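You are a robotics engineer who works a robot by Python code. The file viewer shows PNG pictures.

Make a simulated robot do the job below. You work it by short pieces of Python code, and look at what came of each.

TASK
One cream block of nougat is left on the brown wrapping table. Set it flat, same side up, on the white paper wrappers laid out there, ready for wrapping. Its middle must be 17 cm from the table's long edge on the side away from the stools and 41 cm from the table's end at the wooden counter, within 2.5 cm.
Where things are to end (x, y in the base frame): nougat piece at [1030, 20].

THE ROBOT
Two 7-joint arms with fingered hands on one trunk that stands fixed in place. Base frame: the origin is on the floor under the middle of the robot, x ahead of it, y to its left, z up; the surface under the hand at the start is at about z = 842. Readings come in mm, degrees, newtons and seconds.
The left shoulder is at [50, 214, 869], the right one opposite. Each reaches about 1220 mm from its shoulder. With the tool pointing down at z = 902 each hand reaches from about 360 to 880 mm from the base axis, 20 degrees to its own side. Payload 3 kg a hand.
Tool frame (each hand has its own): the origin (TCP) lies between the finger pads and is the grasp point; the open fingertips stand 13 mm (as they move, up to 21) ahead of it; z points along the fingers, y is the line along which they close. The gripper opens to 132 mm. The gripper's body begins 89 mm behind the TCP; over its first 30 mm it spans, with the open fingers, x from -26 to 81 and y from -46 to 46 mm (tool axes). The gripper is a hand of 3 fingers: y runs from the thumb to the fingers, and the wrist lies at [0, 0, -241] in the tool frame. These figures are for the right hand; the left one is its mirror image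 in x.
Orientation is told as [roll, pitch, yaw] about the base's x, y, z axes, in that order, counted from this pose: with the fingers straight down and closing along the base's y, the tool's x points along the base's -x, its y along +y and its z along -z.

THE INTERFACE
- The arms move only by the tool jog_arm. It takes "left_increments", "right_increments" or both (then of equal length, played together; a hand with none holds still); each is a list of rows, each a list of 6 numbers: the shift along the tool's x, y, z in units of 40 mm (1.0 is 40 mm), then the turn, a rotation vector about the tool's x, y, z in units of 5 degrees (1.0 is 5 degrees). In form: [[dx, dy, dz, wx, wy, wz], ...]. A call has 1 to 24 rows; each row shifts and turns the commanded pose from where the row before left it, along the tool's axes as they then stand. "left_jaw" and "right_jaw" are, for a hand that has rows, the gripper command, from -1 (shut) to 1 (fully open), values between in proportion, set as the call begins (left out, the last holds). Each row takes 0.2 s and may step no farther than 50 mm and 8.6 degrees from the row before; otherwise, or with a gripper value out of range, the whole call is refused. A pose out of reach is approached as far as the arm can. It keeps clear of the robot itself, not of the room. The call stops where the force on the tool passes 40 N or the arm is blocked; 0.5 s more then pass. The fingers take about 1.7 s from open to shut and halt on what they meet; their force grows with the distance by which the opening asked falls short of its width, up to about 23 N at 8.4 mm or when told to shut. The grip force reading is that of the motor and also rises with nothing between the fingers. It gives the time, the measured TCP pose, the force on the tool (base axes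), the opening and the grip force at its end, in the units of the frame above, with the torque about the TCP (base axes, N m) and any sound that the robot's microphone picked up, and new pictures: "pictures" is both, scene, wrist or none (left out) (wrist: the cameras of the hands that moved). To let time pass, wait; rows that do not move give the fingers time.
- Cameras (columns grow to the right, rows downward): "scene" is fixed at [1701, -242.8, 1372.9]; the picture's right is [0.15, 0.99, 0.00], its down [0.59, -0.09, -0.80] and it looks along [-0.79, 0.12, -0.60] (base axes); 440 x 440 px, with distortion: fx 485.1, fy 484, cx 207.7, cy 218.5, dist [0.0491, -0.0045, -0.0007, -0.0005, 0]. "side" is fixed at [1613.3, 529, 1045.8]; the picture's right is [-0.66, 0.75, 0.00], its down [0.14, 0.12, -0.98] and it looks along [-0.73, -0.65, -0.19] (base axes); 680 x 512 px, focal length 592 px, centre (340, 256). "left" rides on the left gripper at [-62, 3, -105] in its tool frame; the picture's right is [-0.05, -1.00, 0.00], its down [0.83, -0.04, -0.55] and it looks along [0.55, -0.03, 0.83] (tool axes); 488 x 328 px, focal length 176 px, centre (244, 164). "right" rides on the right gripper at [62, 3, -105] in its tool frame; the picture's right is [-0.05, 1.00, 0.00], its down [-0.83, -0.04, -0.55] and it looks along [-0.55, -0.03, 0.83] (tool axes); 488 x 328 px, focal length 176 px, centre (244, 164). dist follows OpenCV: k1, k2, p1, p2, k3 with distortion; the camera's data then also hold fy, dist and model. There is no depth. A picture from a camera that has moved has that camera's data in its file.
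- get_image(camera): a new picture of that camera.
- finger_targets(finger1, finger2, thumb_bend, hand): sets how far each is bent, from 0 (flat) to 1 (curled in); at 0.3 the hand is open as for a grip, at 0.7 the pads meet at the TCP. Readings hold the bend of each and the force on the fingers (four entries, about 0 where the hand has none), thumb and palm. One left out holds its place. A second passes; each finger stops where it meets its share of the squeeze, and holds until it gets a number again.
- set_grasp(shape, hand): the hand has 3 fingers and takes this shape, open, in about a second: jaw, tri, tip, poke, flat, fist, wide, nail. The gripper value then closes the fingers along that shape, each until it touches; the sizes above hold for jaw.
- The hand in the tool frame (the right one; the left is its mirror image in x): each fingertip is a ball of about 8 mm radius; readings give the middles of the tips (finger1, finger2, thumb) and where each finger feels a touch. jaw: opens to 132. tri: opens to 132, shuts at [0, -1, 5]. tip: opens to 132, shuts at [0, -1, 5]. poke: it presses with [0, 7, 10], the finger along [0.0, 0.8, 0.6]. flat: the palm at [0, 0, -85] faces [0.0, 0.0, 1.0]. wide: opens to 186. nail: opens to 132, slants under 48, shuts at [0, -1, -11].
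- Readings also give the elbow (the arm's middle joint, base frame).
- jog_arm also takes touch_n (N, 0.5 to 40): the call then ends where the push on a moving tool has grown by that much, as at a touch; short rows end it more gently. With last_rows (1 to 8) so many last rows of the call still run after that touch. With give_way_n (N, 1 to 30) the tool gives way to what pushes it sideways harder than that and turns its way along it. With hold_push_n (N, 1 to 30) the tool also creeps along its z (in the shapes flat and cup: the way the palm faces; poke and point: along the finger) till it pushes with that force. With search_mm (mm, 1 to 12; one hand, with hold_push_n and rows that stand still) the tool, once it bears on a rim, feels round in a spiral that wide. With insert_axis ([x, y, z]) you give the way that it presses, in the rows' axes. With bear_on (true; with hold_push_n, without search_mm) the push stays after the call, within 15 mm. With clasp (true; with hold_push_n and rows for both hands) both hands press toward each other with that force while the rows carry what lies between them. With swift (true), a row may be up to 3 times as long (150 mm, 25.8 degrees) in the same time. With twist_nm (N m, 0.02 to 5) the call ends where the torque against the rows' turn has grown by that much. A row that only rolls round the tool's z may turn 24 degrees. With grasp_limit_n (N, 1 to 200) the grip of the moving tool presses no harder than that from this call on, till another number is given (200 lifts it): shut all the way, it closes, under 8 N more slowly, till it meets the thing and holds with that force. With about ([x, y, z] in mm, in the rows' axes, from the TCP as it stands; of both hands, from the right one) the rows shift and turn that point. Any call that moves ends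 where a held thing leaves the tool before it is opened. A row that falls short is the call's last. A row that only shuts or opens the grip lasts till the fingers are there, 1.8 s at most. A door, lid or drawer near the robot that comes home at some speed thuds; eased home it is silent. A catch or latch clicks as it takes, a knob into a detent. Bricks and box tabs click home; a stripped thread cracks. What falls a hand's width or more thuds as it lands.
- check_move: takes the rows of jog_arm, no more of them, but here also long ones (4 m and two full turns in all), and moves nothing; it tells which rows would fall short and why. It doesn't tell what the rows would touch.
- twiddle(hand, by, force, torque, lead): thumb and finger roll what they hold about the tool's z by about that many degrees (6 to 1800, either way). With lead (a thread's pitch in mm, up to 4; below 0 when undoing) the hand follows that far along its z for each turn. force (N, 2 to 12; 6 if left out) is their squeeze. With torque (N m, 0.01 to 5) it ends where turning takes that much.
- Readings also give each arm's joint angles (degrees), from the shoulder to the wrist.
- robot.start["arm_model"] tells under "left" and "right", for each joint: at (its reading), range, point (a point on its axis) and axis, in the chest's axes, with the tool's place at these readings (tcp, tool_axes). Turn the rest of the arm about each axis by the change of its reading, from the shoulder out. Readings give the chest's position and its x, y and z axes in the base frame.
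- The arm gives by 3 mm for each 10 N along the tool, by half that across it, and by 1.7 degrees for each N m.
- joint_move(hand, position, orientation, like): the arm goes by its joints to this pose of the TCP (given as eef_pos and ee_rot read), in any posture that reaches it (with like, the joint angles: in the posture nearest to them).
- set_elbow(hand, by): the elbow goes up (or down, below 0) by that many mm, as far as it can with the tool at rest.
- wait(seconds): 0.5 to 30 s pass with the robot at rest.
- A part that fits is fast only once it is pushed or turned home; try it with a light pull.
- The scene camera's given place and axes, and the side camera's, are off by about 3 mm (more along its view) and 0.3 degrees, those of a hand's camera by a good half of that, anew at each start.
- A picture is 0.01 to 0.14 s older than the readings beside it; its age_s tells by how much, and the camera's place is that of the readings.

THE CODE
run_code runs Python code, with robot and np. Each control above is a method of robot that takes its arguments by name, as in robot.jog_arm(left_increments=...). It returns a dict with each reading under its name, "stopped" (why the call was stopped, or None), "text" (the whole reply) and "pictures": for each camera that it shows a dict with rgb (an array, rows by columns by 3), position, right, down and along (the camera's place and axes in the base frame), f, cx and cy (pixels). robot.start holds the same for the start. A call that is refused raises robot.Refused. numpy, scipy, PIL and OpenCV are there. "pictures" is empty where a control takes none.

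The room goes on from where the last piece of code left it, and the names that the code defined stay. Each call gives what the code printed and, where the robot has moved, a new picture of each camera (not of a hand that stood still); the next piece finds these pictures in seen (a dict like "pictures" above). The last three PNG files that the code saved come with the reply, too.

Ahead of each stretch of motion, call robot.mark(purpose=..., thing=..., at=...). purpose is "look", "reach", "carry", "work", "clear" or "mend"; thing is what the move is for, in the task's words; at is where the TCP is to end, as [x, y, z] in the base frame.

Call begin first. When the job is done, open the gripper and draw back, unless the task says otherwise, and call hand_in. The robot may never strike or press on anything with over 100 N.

Request:
begin()

```text
The code runs in /workdir/runs/start0.
time_s: 0.0
left_eef_pos: [594.9, 211.1, 1015.4]
left_ee_rot: [0.0, 0.0, -5.0]
left_wrist_force: [0.3, -1.0, 0.4]
left_torque: [-0.02, 0.0, 0.03]
left_opening: 131.8
left_finger_force: 0.0
left_shape: jaw
left_bend: [0.3, 0.3, 0.3]
left_finger forces: [0.0, 0.0, 0.0, 0.0, 0.1, 0.0]
left_fingertips: [[-12.0, 73.6, 5.4], [12.3, 74.5, 4.6], [-0.6, -74.7, 3.8]]
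left_joint angles: [0.1, 7.8, -0.3, 20.1, 0.6, 25.4, 85.1]
left_elbow: [365.1, 210.8, 1404.6]
right_eef_pos: [728.0, -446.6, 921.7]
right_ee_rot: [0.0, 0.0, -5.0]
right_wrist_force: [0.4, 0.5, -0.7]
right_torque: [-0.04, -0.02, 0.01]
right_opening: 132.0
right_finger_force: 0.0
right_shape: jaw
right_bend: [0.3, 0.3, 0.3]
right_finger forces: [0.1, 0.0, 0.0, 0.0, 0.0, 0.0]
right_fingertips: [[11.8, 74.0, 5.3], [-11.5, 73.3, 4.5], [-0.4, -75.2, 3.7]]
right_joint angles: [6.6, 18.7, 8.4, 8.5, -9.3, 29.6, -105.5]
right_elbow: [500.3, -362.1, 1272.4]
chest position: [-0.2, 0.7, 953.4]
chest axes: [[1.0, 0.0, 0.0], [0.0, 1.0, 0.0], [0.0, 0.0, 1.0]]
at 0 s; pictures: scene, right, left, side
```

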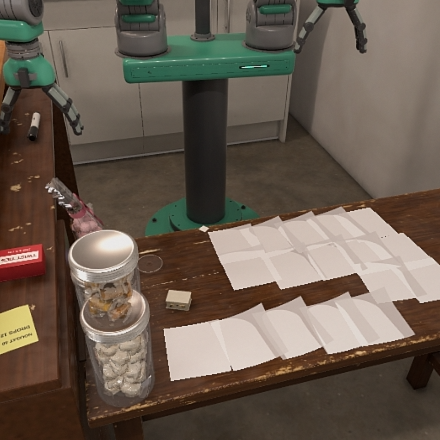

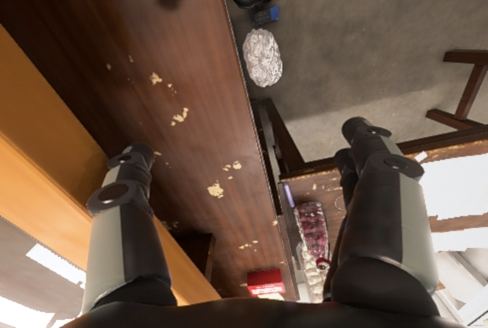

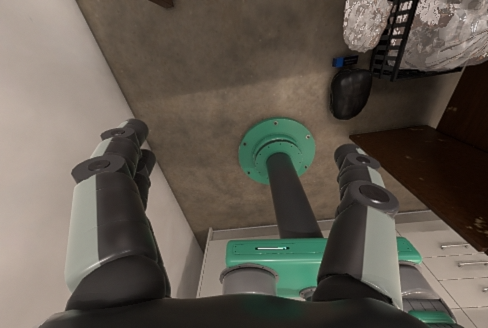

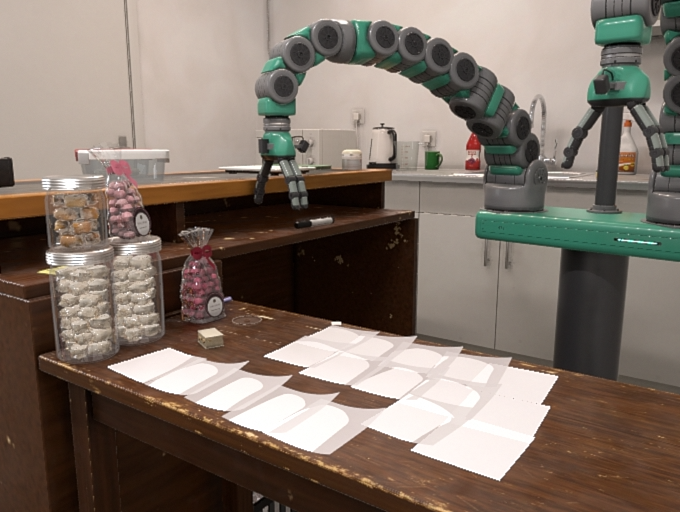

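```python
import numpy as np, cv2
from PIL import Image
print(robot.start.keys())
for k,v in robot.start['pictures'].items():
    print(k,{a:b for a,b in v.items() if a!='rgb'})
print(robot.start['arm_model'])
P=robot.start['pictures']
def crop(p,x0,y0,x1,y1,s,name):
    im=Image.fromarray(p['rgb'] if isinstance(p,dict) else p).crop((x0,y0,x1,y1)).resize(((x1-x0)*s,(y1-y0)*s),Image.BICUBIC); im.save(name)
crop(P['scene'],150,270,210,330,14,'a.png')
crop(P['side'],180,310,240,370,14,'b.png')
crop(P['scene'],0,160,440,440,3,'c.png')
```

```text
dict_keys(['stopped', 'text', 'time_s', 'left_eef_pos', 'left_ee_rot', 'left_wrist_force', 'left_torque', 'left_opening', 'left_finger_force', 'left_shape', 'left_bend', 'left_finger forces', 'left_fingertips', 'left_joint angles', 'left_elbow', 'right_eef_pos', 'right_ee_rot', 'right_wrist_force', 'right_torque', 'right_opening', 'right_finger_force', 'right_shape', 'right_bend', 'right_finger forces', 'right_fingertips', 'right_joint angles', 'right_elbow', 'chest position', 'chest axes', 'pictures', 'arm_model'])
scene {'position': array([1701. , -242.8, 1372.9]), 'right': array([0.1451, 0.9894, 0.    ]), 'down': array([ 0.5911, -0.0867, -0.802 ]), 'along': array([-0.7935,  0.1163, -0.5974]), 'f': 485.1, 'cx': 207.7, 'cy': 218.5, 'fy': 484.0, 'dist': array([ 0.0491, -0.0045, -0.0007, -0.0005,  0.    ]), 'model': 'radial', 'age_s': 0.106}
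right {'position': array([ 667.3, -438.3, 1024.9]), 'right': array([ 1.390e-01,  9.903e-01, -1.000e-04]), 'down': array([ 0.8241, -0.1157,  0.5545]), 'along': array([ 0.5491, -0.0772, -0.8322]), 'f': 176.4, 'cx': 244.0, 'cy': 164.0, 'age_s': 0.03}
left {'position': array([ 657.5,  210.4, 1121.1]), 'right': array([-0.0353, -0.9994, -0.    ]), 'down': array([-0.8313,  0.0294,  0.5551]), 'along': array([-0.5547,  0.0197, -0.8318]), 'f': 176.4, 'cx': 244.0, 'cy': 164.0, 'age_s': 0.039}
side {'position': array([1613.3,  529. , 1045.8]), 'right': array([-0.6649,  0.7469,  0.    ]), 'down': array([ 0.1401,  0.1247, -0.9823]), 'along': array([-0.7337, -0.6531, -0.1875]), 'f': 592.4, 'cx': 340.0, 'cy': 256.0, 'age_s': 0.08}
{'left': {'at': [0.06, 7.77, -0.3, 20.15, 0.56, 25.36, 85.08], 'range': [[-141.0, 141.0], [-24.0, 37.0], [-36.0, 36.0], [-17.0, 37.0], [-164.0, 164.0], [-39.0, 39.0], [-172.0, 172.0]], 'point': [[50.0, 213.7, -85.0], [80.5, 213.8, 148.1], [140.5, 213.4, 287.2], [365.7, 211.2, 453.7], [439.2, 211.1, 435.5], [593.9, 211.0, 303.4], [593.9, 211.0, 243.4]], 'axis': [[0.0, 0.0, 1.0], [-0.003, 3.0, 0.0], [-1.8369, -0.0018, 0.7911], [0.0125, 3.9998, 0.0382], [-0.9707, 0.0007, 0.2402], [0.0022, 3.0, 0.0], [-0.0003, 0.0, 1.0]], 'slides': [False, False, False, False, False, False, False], 'tcp': [594.0, 211.0, 62.1], 'tool_axes': [[-0.9962, 0.0866, -0.0003], [0.0866, 0.9962, 0.0], [0.0003, 0.0, -1.0]]}, 'right': {'at': [6.57, 18.7, 8.4, 8.5, -9.27, 29.59, -105.48], 'range': [[-141.0, 141.0], [-24.0, 37.0], [-36.0, 36.0], [-17.0, 37.0], [-164.0, 164.0], [-39.0, 39.0], [-172.0, 172.0]], 'point': [[50.0, -213.8, -85.0], [119.9, -221.8, 131.9], [242.9, -247.1, 216.0], [499.9, -361.6, 316.8], [570.9, -388.0, 315.2], [728.2, -446.6, 209.0], [728.1, -446.6, 149.0]], 'axis': [[0.0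, 0.0, -1.0], [0.3433, 2.9803, 0.0], [1.1079, -0.1276, -1.6602], [1.3919, 3.6941, 0.6449], [0.9368, -0.3492, -0.0218], [1.0478, 2.8111, 0.0005], [-0.0004, 0.0003, -1.0]], 'slides': [False, False, False, False, False, False, False], 'tcp': [728.1, -446.6, -32.3], 'tool_axes': [[-0.9963, 0.0865, 0.0004], [0.0865, 0.9963, 0.0003], [-0.0004, 0.0003, -1.0]]}}
at 0 s; pictures: a.png, b.png, c.png
```

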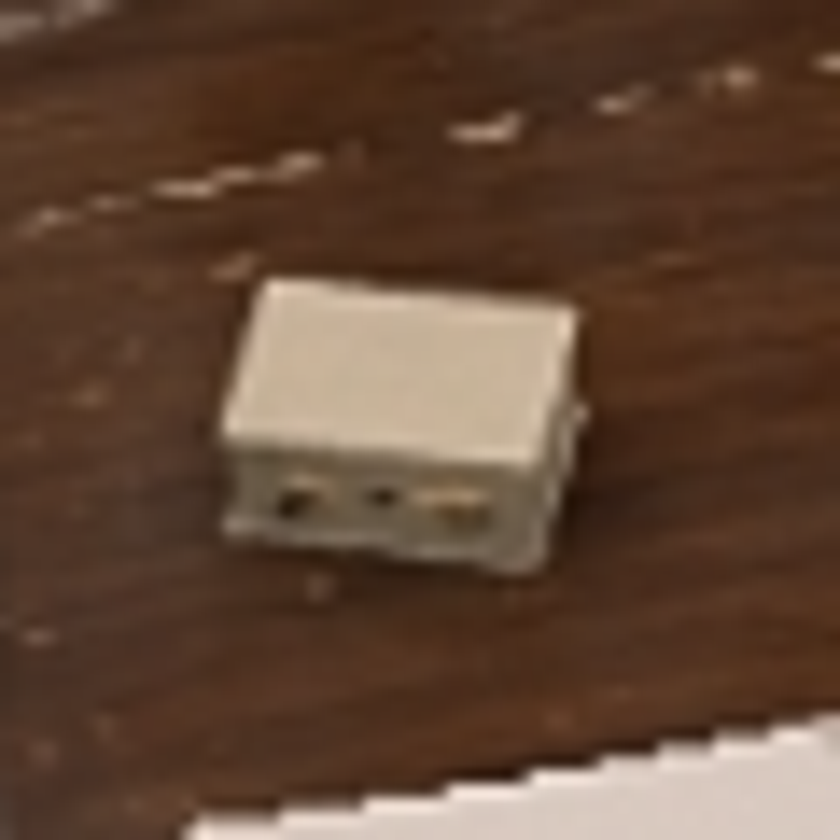

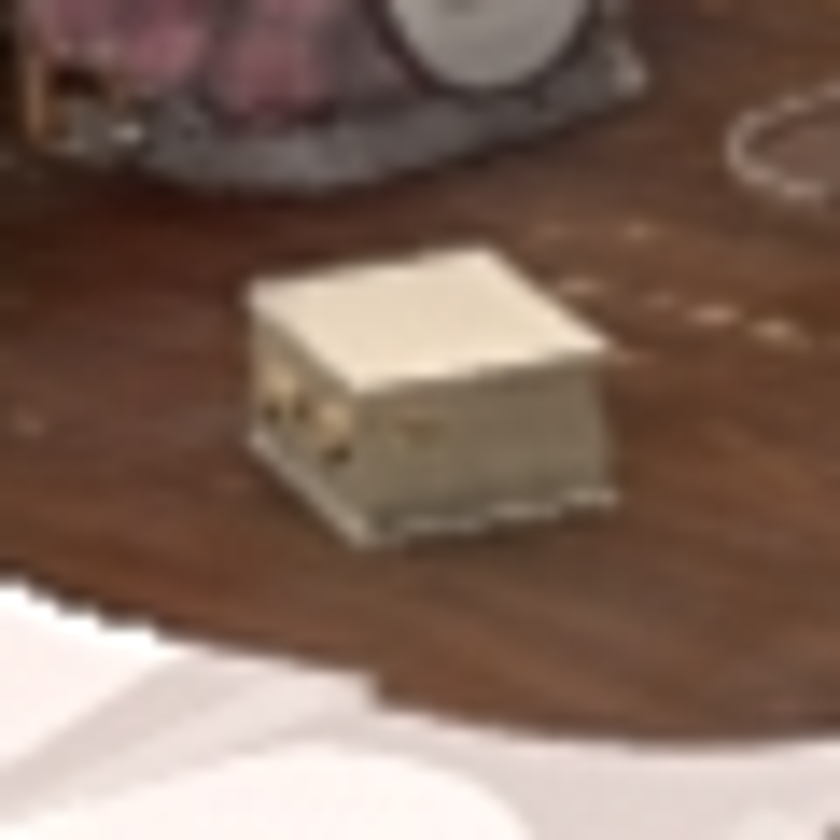

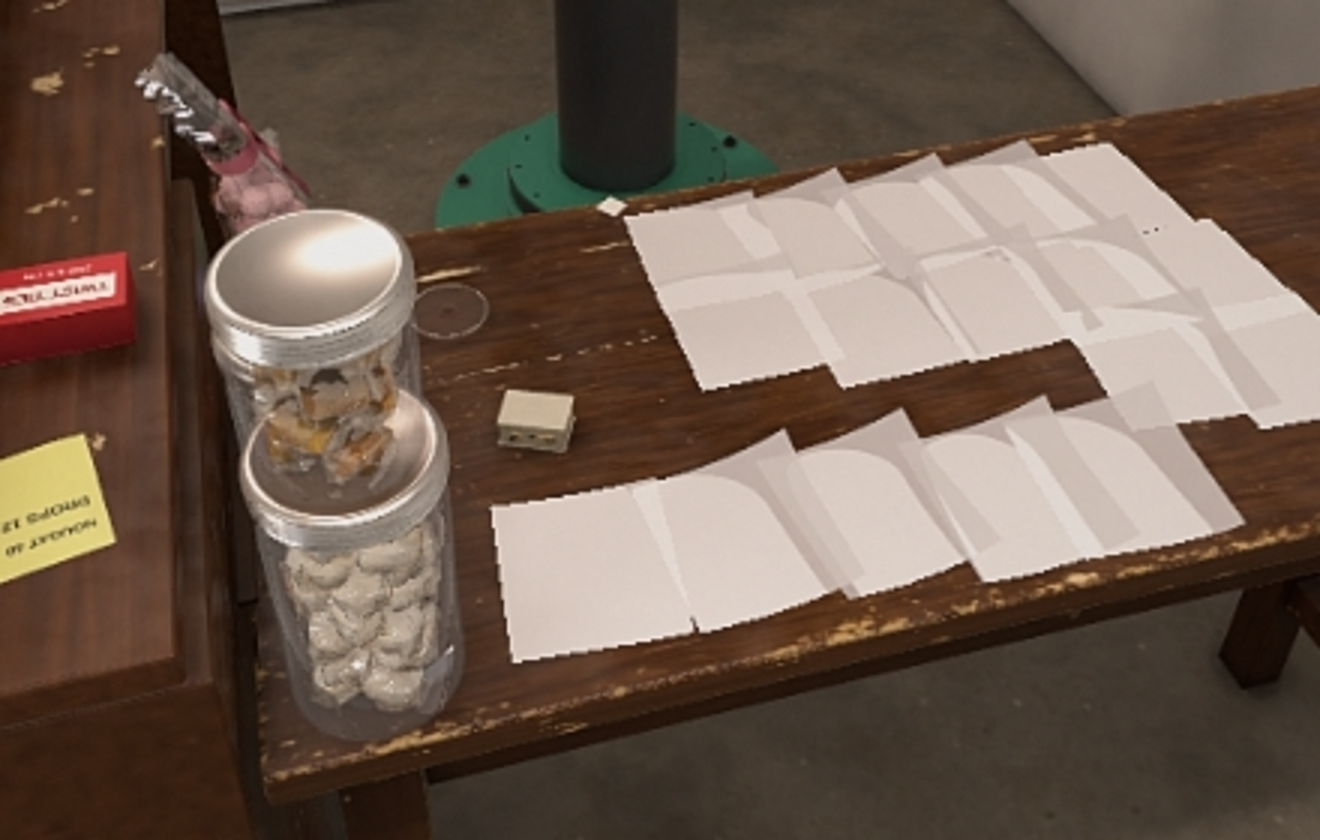

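```python
def ray(p,u,v):
    fx=p['f']; fy=p.get('fy',fx)
    if 'dist' in p:
        K=np.array([[fx,0,p['cx']],[0,fy,p['cy']],[0,0,1]])
        x,y=cv2.undistortPoints(np.array([[[u,v]]],float),K,np.array(p['dist'])).ravel()
    else: x,y=(u-p['cx'])/fx,(v-p['cy'])/fy
    d=x*p['right']+y*p['down']+p['along']; return np.array(p['position'],float),d/np.linalg.norm(d)
def tri(*rs):
    A=np.zeros((3,3));b=np.zeros(3)
    for o,d in rs:
        M=np.eye(3)-np.outer(d,d);A+=M;b+=M@o
    X=np.linalg.solve(A,b)
    return X,[np.linalg.norm(np.cross(X-o,d)) for o,d in rs]
def onz(p,u,v,z):
    o,d=ray(p,u,v);return o+d*(z-o[2])/d[2]
def proj(p,X):
    X=np.array(X,float)-p['position'];x=X@p['right']/(X@p['along']);y=X@p['down']/(X@p['along'])
    if 'dist' in p:
        k1,k2,p1,p2,k3=p['dist'];r2=x*x+y*y;g=1+k1*r2+k2*r2*r2
        x,y=x*g+2*p1*x*y+p2*(r2+2*x*x),y*g+p1*(r2+2*y*y)+2*p2*x*y
    return np.array([p['cx']+p['f']*x,p['cy']+p.get('fy',p['f'])*y])
np.set_printoptions(precision=1,suppress=True)
sc=[(222,437),(535,462),(578,307),(266,282),(224,535),(535,575)]
sd=[(248,295),(360,390),(610,345),(487,248),(250,440),(363,545)]
for off in (0,-.5):
  print(off)
  for a,b in zip(sc,sd):
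    print(tri(ray(P['scene'],150+a[0]/14+off,270+a[1]/14+off),ray(P['side'],180+b[0]/14+off,310+b[1]/14+off)))
crop(P['side'],20,130,360,470,4,'a.png')
crop(P['side'],250,290,590,500,4,'b.png')
crop(P['right'],244,130,488,328,5,'c.png')
```

```text
0
(array([1101.2, -228.1,  754.1]), [np.float64(4.140414158682906), np.float64(4.140414158682814)])
(array([1112.8, -190.3,  755. ]), [np.float64(3.483142177858061), np.float64(3.4831421778582254)])
(array([1086.4, -181.7,  755. ]), [np.float64(3.948059198996032), np.float64(3.948059198996303)])
(array([1074.7, -220.3,  754.5]), [np.float64(4.644857153835329), np.float64(4.644857153835686)])
(array([1101.5, -228.7,  737.1]), [np.float64(4.233117355890628), np.float64(4.233117355890389)])
(array([1113.7, -190.7,  737. ]), [np.float64(4.314112550095046), np.float64(4.314112550094877)])
-0.5
(array([1101.2, -228.9,  755. ]), [np.float64(3.8062761548680557), np.float64(3.8062761548679833)])
(array([1112.7, -191.2,  755.8]), [np.float64(3.1504193280514237), np.float64(3.150419328051413)])
(array([1086.4, -182.6,  755.8]), [np.float64(3.6163894379147106), np.float64(3.6163894379146497)])
(array([1074.7, -221.2,  755.4]), [np.float64(4.311943748274358), np.float64(4.311943748274398)])
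(array([1101.5, -229.6,  737.9]), [np.float64(3.8889516463843083), np.float64(3.888951646384317)])
(array([1113.6, -191.6,  737.8]), [np.float64(3.9708518208920283), np.float64(3.970851820892046)])
at 0 s; pictures: a.png, b.png, c.png
```

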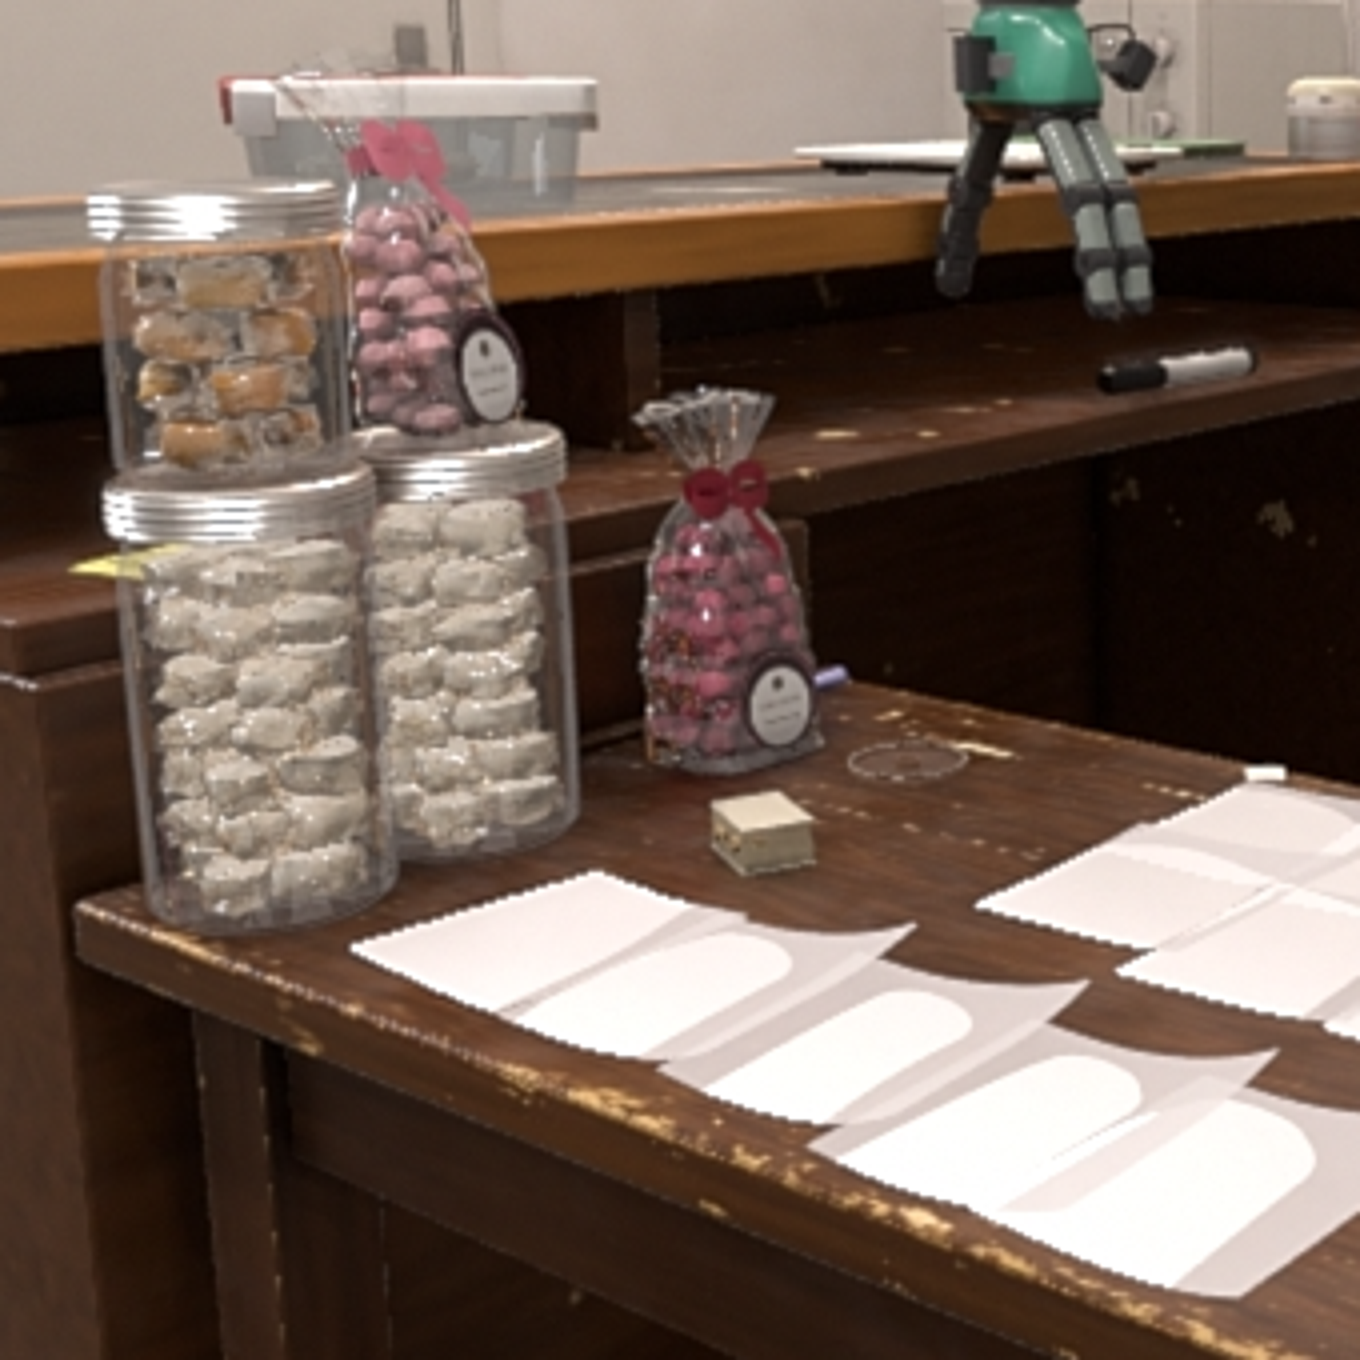

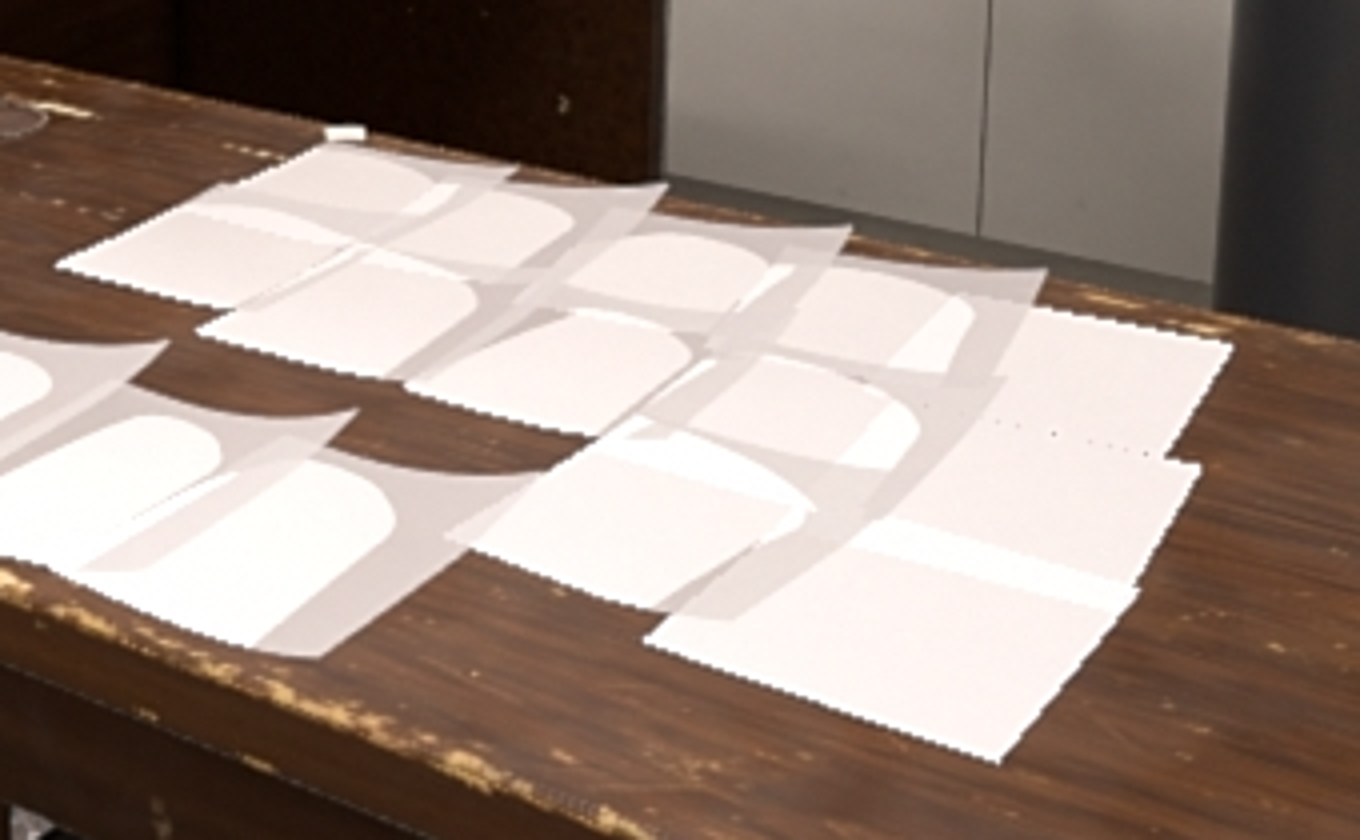

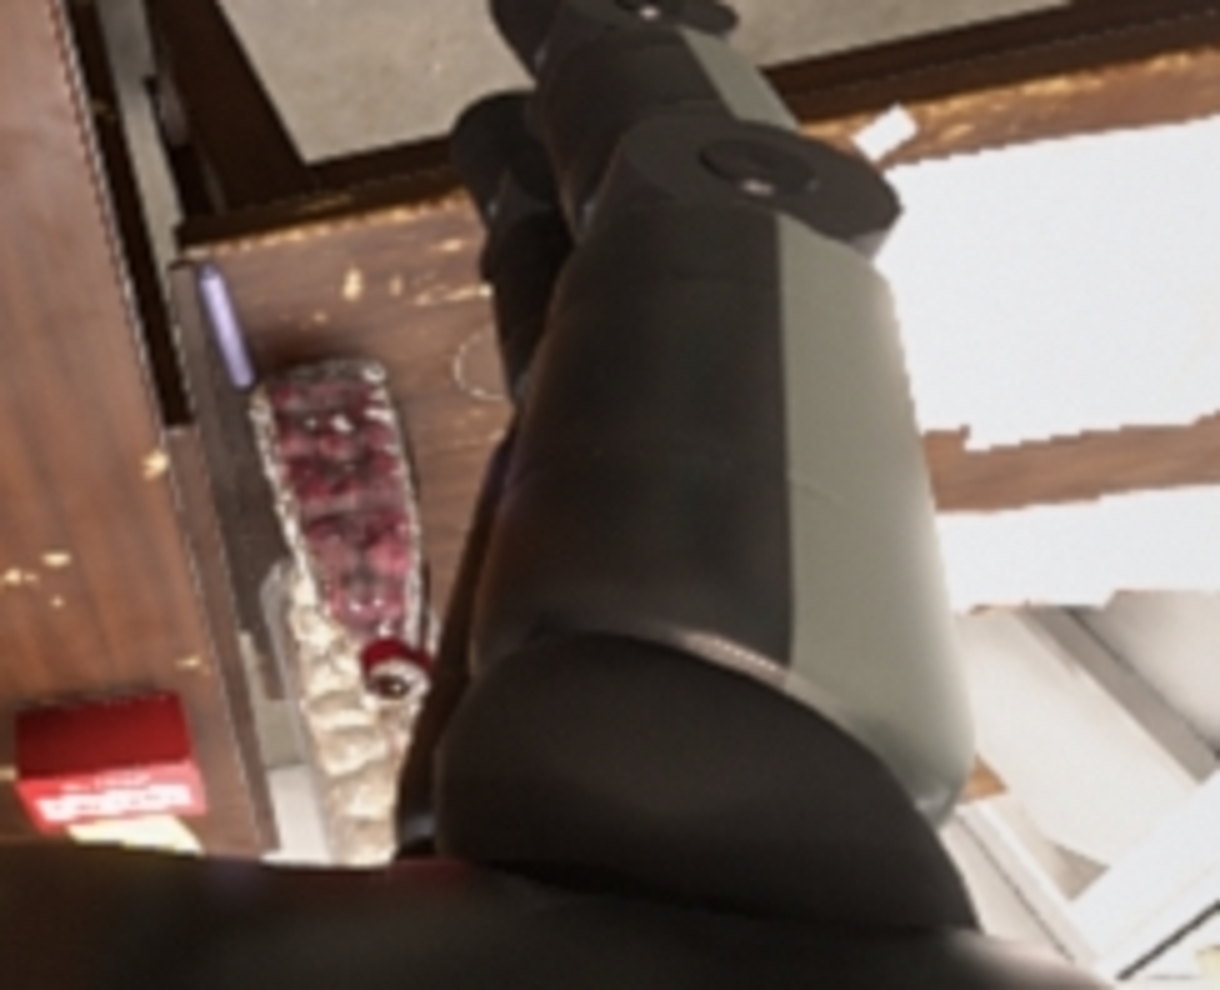

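```python
S,D=P['scene'],P['side']
zt=738
def sc3(u,v): return (u/3-.33,160+v/3-.33)
print('far edge (robot side)',[onz(S,*sc3(*q),zt) for q in [(415,236),(780,175),(1100,122),(1318,88)]])
print('near edge',[onz(S,*sc3(*q),zt) for q in [(268,785),(700,680),(1318,540)]])
print('side: corner', onz(D,20+78/4,130+903/4,zt), 'far', onz(D,20+850/4,130+680/4,zt), onz(D,250+1350/4,290+338/4,zt))
print('corner tri',tri(ray(S,*sc3(266,785)),ray(D,20+76/4,130+906/4)))
print('paper corners tri')
for a,b in [((513,661),(352,947)),((492,507),(597,872)),((702,389),(977,906)),((843,388),(1117,971))]:
    print(tri(ray(S,*sc3(*a)),ray(D,20+b[0]/4-.4,130+b[1]/4-.4)))
print('jar1 base front',onz(D,20+270/4,130+932/4,zt),'jar2 base front',onz(D,20+470/4,130+860/4,zt), 'bag',onz(D,20+735/4,130+775/4,zt),'ring',onz(D,20+908/4,130+761/4,zt))
print('jar1 lid',tri(ray(S,*sc3(345,455)),ray(D,20+238/4,130+477/4)))
print('top jar lid',tri(ray(S,*sc3(310,272)),ray(D,20+215/4,130+190/4)))
print('bag top',tri(ray(S,*sc3(160,85)),ray(D,20+705/4,130+403/4)))
for n,p in (('s',S),('d',D)):
    im=p['rgb'].copy(); s=3
    im=cv2.resize(im,None,fx=s,fy=s,interpolation=cv2.INTER_CUBIC)
    for X in [(1030,20,zt),(1094,-205,755)]:
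        u=proj(p,X); cv2.circle(im,(int((u[0]+.5)*s),int((u[1]+.5)*s)),5,(255,0,0),-1)
    pts=[proj(p,(1030+25*np.cos(t),20+25*np.sin(t),zt)) for t in np.linspace(0,6.3,30)]
    cv2.polylines(im,[((np.array(pts)+.5)*s).astype(np.int32)],True,(0,0,255),1)
    Image.fromarray(im[480:1320] if n=='s' else im[800:1500,400:1800]).save(n+'.png')
```

```text
far edge (robot side) [array([ 905. , -272.2,  738. ]), array([872.4,  -6.2, 738. ]), array([841.5, 251.2, 738. ]), array([821.7, 437.6, 738. ])]
near edge [array([1302.7, -351.4,  738. ]), array([1278.2, -142.7,  738. ]), array([1239.1,  204.6,  738. ])]
side: corner [1288.1 -352.8  738. ] far [ 901.1 -392.   738. ] [825.  275.6 738. ]
corner tri (array([1293.9, -352.6,  734.5]), [np.float64(5.536533239122998), np.float64(5.536533239123405)])
paper corners tri
(array([1248.4, -232.9,  737.7]), [np.float64(4.4027063169899705), np.float64(4.402706316989847)])
(array([1148.3, -236.2,  737.9]), [np.float64(3.8427824208890335), np.float64(3.8427824208890295)])
(array([1074.6, -102.3,  737.3]), [np.float64(3.3093783266926717), np.float64(3.3093783266926082)])
(array([1087. ,  -16.9,  738.5]), [np.float64(3.5638049429386136), np.float64(3.563804942938405)])
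jar1 base front [1254.8 -271.4  738. ] jar2 base front [1167.4 -288.3  738. ] bag [1033.6 -303.1  738. ] ring [ 970.4 -263.3  738. ]
jar1 lid (array([1243.8, -299.1,  894.5]), [np.float64(4.427064111619462), np.float64(4.427064111619363)])
top jar lid (array([1240.9, -301.7,  996.2]), [np.float64(3.0694461316915542), np.float64(3.0694461316913597)])
bag top (array([ 956.5, -410.7,  892.9]), [np.float64(13.316716371534564), np.float64(13.316716371534595)])
at 0 s; pictures: s.png, d.png
```

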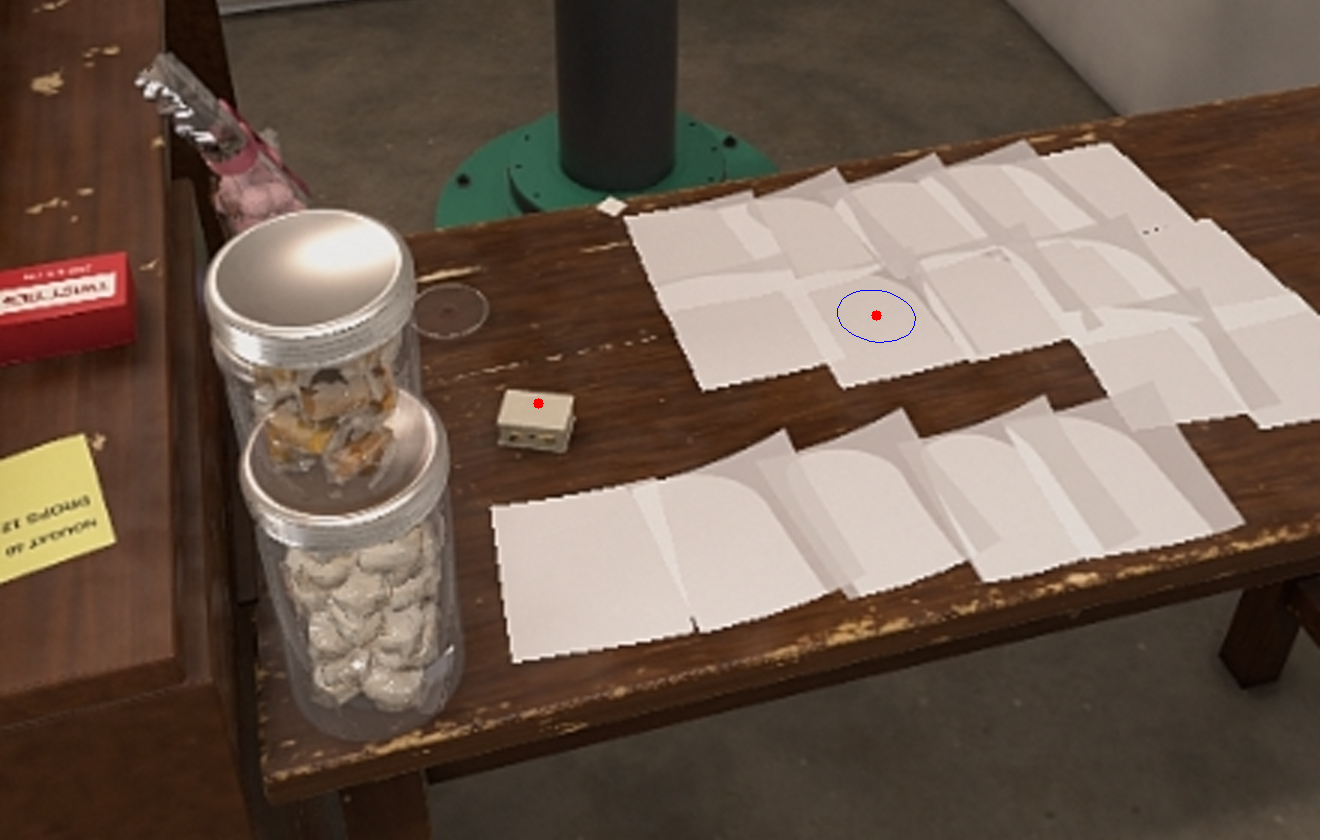

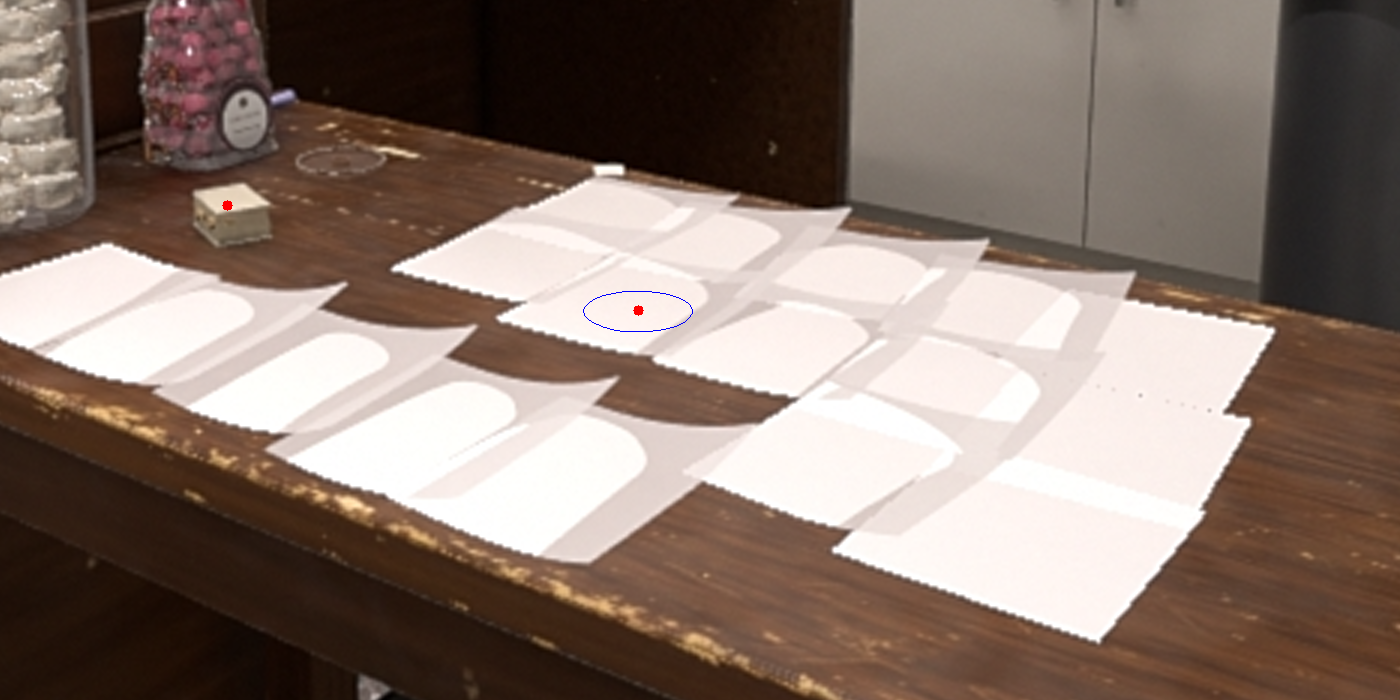

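```python
from scipy.spatial.transform import Rotation as Ro, Slerp
R0=np.diag([-1.,1,-1])
def Rm(rpy): return Ro.from_euler('xyz',rpy,degrees=True).as_matrix()@R0
def rpy(R): return Ro.from_matrix(R@R0.T).as_euler('xyz',degrees=True)
def rows_from(p,R,poses):
    out=[]
    for q,Q in poses:
        q=np.array(q,float)
        out.append(list(R.T@(q-p)/40)+list(Ro.from_matrix(R.T@Q).as_rotvec(degrees=True)/5)); p,R=q,Q
    return out
st=robot.start
cur={h:(np.array(st[h+'_eef_pos']),Rm(st[h+'_ee_rot'])) for h in('left','right')}
Z180=Ro.from_euler('z',180,degrees=True).as_matrix()
def chk(h,poses):
    r=robot.check_move(**{h+'_increments':rows_from(*cur[h],poses)}); return r['text']
for h in('right','left'):
  for pit in(-35,-45,-55,-65,-75):
    Q=Rm([0,pit,-17])
    print(h,pit,chk(h,[((950,-200,950),Q),((1094,-205,748),Q)]))
```

```text
right -35 right hand would fall short: row 2 (row 2: the arm can't take that pose from this posture; short by 138.0 mm and 0.0 degrees; no clear posture reaches the last pose from here; it does with the tool turned by [10.0, -25.0, 12.0] degrees about the base axes)
right fingertips at the last pose, as now bent (base frame): [[1109.0, -132.0, 737.0], [1128.0, -138.0, 750.0], [1074.0, -277.0, 744.0]]
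right -45 right hand would fall short: row 2 (row 2: the arm can't take that pose from this posture; short by 69.0 mm and 0.0 degrees; no clear posture reaches the last pose from here; it does with the tool turned by [8.0, -25.0, 15.0] degrees about the base axes)
right fingertips at the last pose, as now bent (base frame): [[1111.0, -132.0, 736.0], [1127.0, -137.0, 753.0], [1075.0, -277.0, 745.0]]
right -55 right hand would fall short: row 2 (row 2: the arm can't take that pose from this posture; short by 25.0 mm and 0.0 degrees; no clear posture reaches the last pose from here; it does with the tool turned by [3.0, -12.0, 9.0] degrees about the base axes)
right fingertips at the last pose, as now bent (base frame): [[1113.0, -133.0, 735.0], [1126.0, -137.0, 755.0], [1075.0, -277.0, 745.0]]
right -65 every row is in reach
right fingertips at the last pose, as now bent (base frame): [[1115.0, -134.0, 735.0], [1125.0, -137.0, 756.0], [1075.0, -277.0, 746.0]]
right -75 every row is in reach
right fingertips at the last pose, as now bent (base frame): [[1117.0, -134.0, 735.0], [1123.0, -136.0, 758.0], [1076.0, -278.0, 747.0]]
left -35 left hand would fall short: row 1, 2 (row 1: the arm can't take that pose from this posture; short by 58.0 mm and 4.0 degrees; no clear posture reaches the last pose from here)
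left fingertips at the last pose, as now bent (base frame): [[1127.0, -138.0, 751.0], [1108.0, -132.0, 738.0], [1074.0, -277.0, 745.0]]
left -45 left hand would fall short: row 2 (row 2: the arm can't take that pose from this posture; short by 220.0 mm and 0.0 degrees; no clear posture reaches the last pose from here)
left fingertips at the last pose, as now bent (base frame): [[1126.0, -138.0, 754.0], [1110.0, -133.0, 737.0], [1074.0, -277.0, 746.0]]
left -55 left hand would fall short: row 2 (row 2: the arm can't take that pose from this posture; short by 144.0 mm and 0.0 degrees; no clear posture reaches the last pose from here)
left fingertips at the last pose, as now bent (base frame): [[1126.0, -137.0, 756.0], [1112.0, -133.0, 736.0], [1075.0, -278.0, 746.0]]
left -65 left hand would fall short: row 2 (row 2: the arm can't take that pose from this posture; short by 103.0 mm and 0.0 degrees; no clear posture reaches the last pose from here)
left fingertips at the last pose, as now bent (base frame): [[1124.0, -137.0, 757.0], [1114.0, -134.0, 736.0], [1075.0, -278.0, 747.0]]
left -75 left hand would fall short: row 2 (row 2: the arm can't take that pose from this posture; short by 88.0 mm and 0.0 degrees; no clear posture reaches the last pose from here)
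left fingertips at the last pose, as now bent (base frame): [[1123.0, -136.0, 759.0], [1117.0, -135.0, 736.0], [1075.0, -278.0, 748.0]]
at 0 s; pictures: scene, side
```

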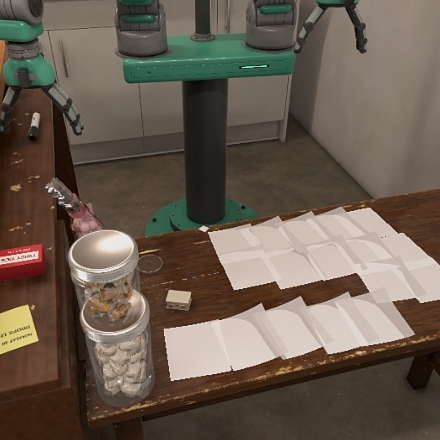

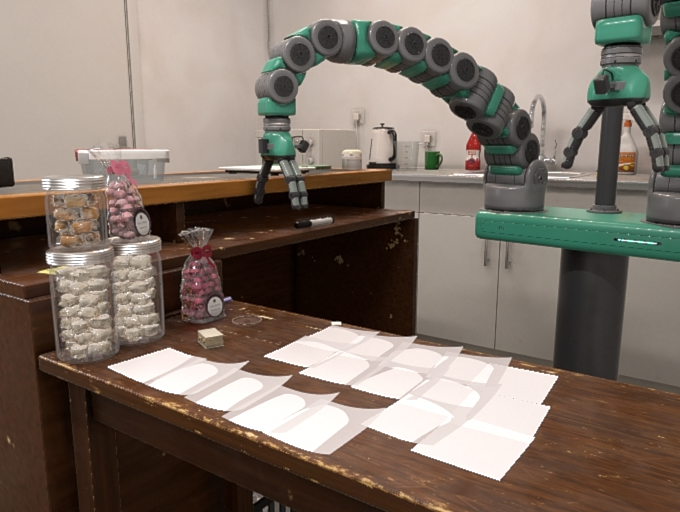

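```python
print(proj(D,P['right']['position']),proj(D,P['left']['position']),proj(S,P['right']['position']))
crop(D,235,100,335,220,9,'a.png'); crop(D,555,0,680,180,6,'b.png'); crop(S,0,0,110,150,7,'c.png')
def G(p,yaw,roll=169.5): return Rm([0,-p,yaw])@Ro.from_euler('z',roll,degrees=True).as_matrix()
for yaw in(-17,-12):
  for p in(54,56,58,60,62):
    t=chk('right',[((820,-300,980),G(20,-5,60)),((900,-200,950),G(45,-10,130)),((1000,-180,850),G(p,yaw)),((1094,-205,756),G(p,yaw))])
    print(yaw,p,t.split('\n')[0][:200])
for p in (56,60):
  print(chk('right',[((820,-300,980),G(20,-5,60)),((900,-200,950),G(45,-10,130)),((1000,-180,850),G(p,0)),((1030,20,756),G(p,7))]))
```

```text
[298.4 152.4] [603.1  92.2] [40.1 65.1]
-17 54 right hand would fall short: row 4 (row 4: the arm can't take that pose from this posture; short by 27.0 mm and 0.0 degrees; no clear posture reaches the last pose from here; it does with the tool tur
-17 56 right hand would fall short: row 4 (row 4: the arm can't take that pose from this posture; short by 21.0 mm and 0.0 degrees; no clear posture reaches the last pose from here; it does with the tool tur
-17 58 right hand would fall short: row 4 (row 4: the arm can't take that pose from this posture; short by 17.0 mm and 0.0 degrees; no clear posture reaches the last pose from here; it does with the tool tur
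-17 60 right hand would fall short: row 4 (row 4: the arm can't take that pose from this posture; short by 12.0 mm and 0.0 degrees; no clear posture reaches the last pose from here; it does with the tool tur
-17 62 right hand would fall short: row 4 (row 4: the arm can't take that pose from this posture; short by 8.0 mm and 0.0 degrees; no clear posture reaches the last pose from here; it does with the tool turn
-12 54 right hand would fall short: row 4 (row 4: the arm can't take that pose from this posture; short by 14.0 mm and 0.0 degrees; no clear posture reaches the last pose from here; it does with the tool tur
-12 56 right hand would fall short: row 4 (row 4: the arm can't take that pose from this posture; short by 9.0 mm and 0.0 degrees; no clear posture reaches the last pose from here; it does with the tool turn
-12 58 right hand would fall short: row 4 (row 4: joint 2 at its end (1 is at the shoulder); short by 3.0 mm and 0.0 degrees; no clear posture reaches the last pose from here; it does with the tool turned by
-12 60 every row is in reach
-12 62 every row is in reach
every row is in reach
right fingertips at the last pose, as now bent (base frame): [[1057.0, -47.0, 774.0], [1044.0, -53.0, 754.0], [1016.0, 93.0, 742.0]]
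every row is in reach
right fingertips at the last pose, as now bent (base frame): [[1055.0, -48.0, 775.0], [1044.0, -53.0, 755.0], [1017.0, 93.0, 742.0]]
at 0 s; pictures: scene, side, a.png, b.png, c.png
```

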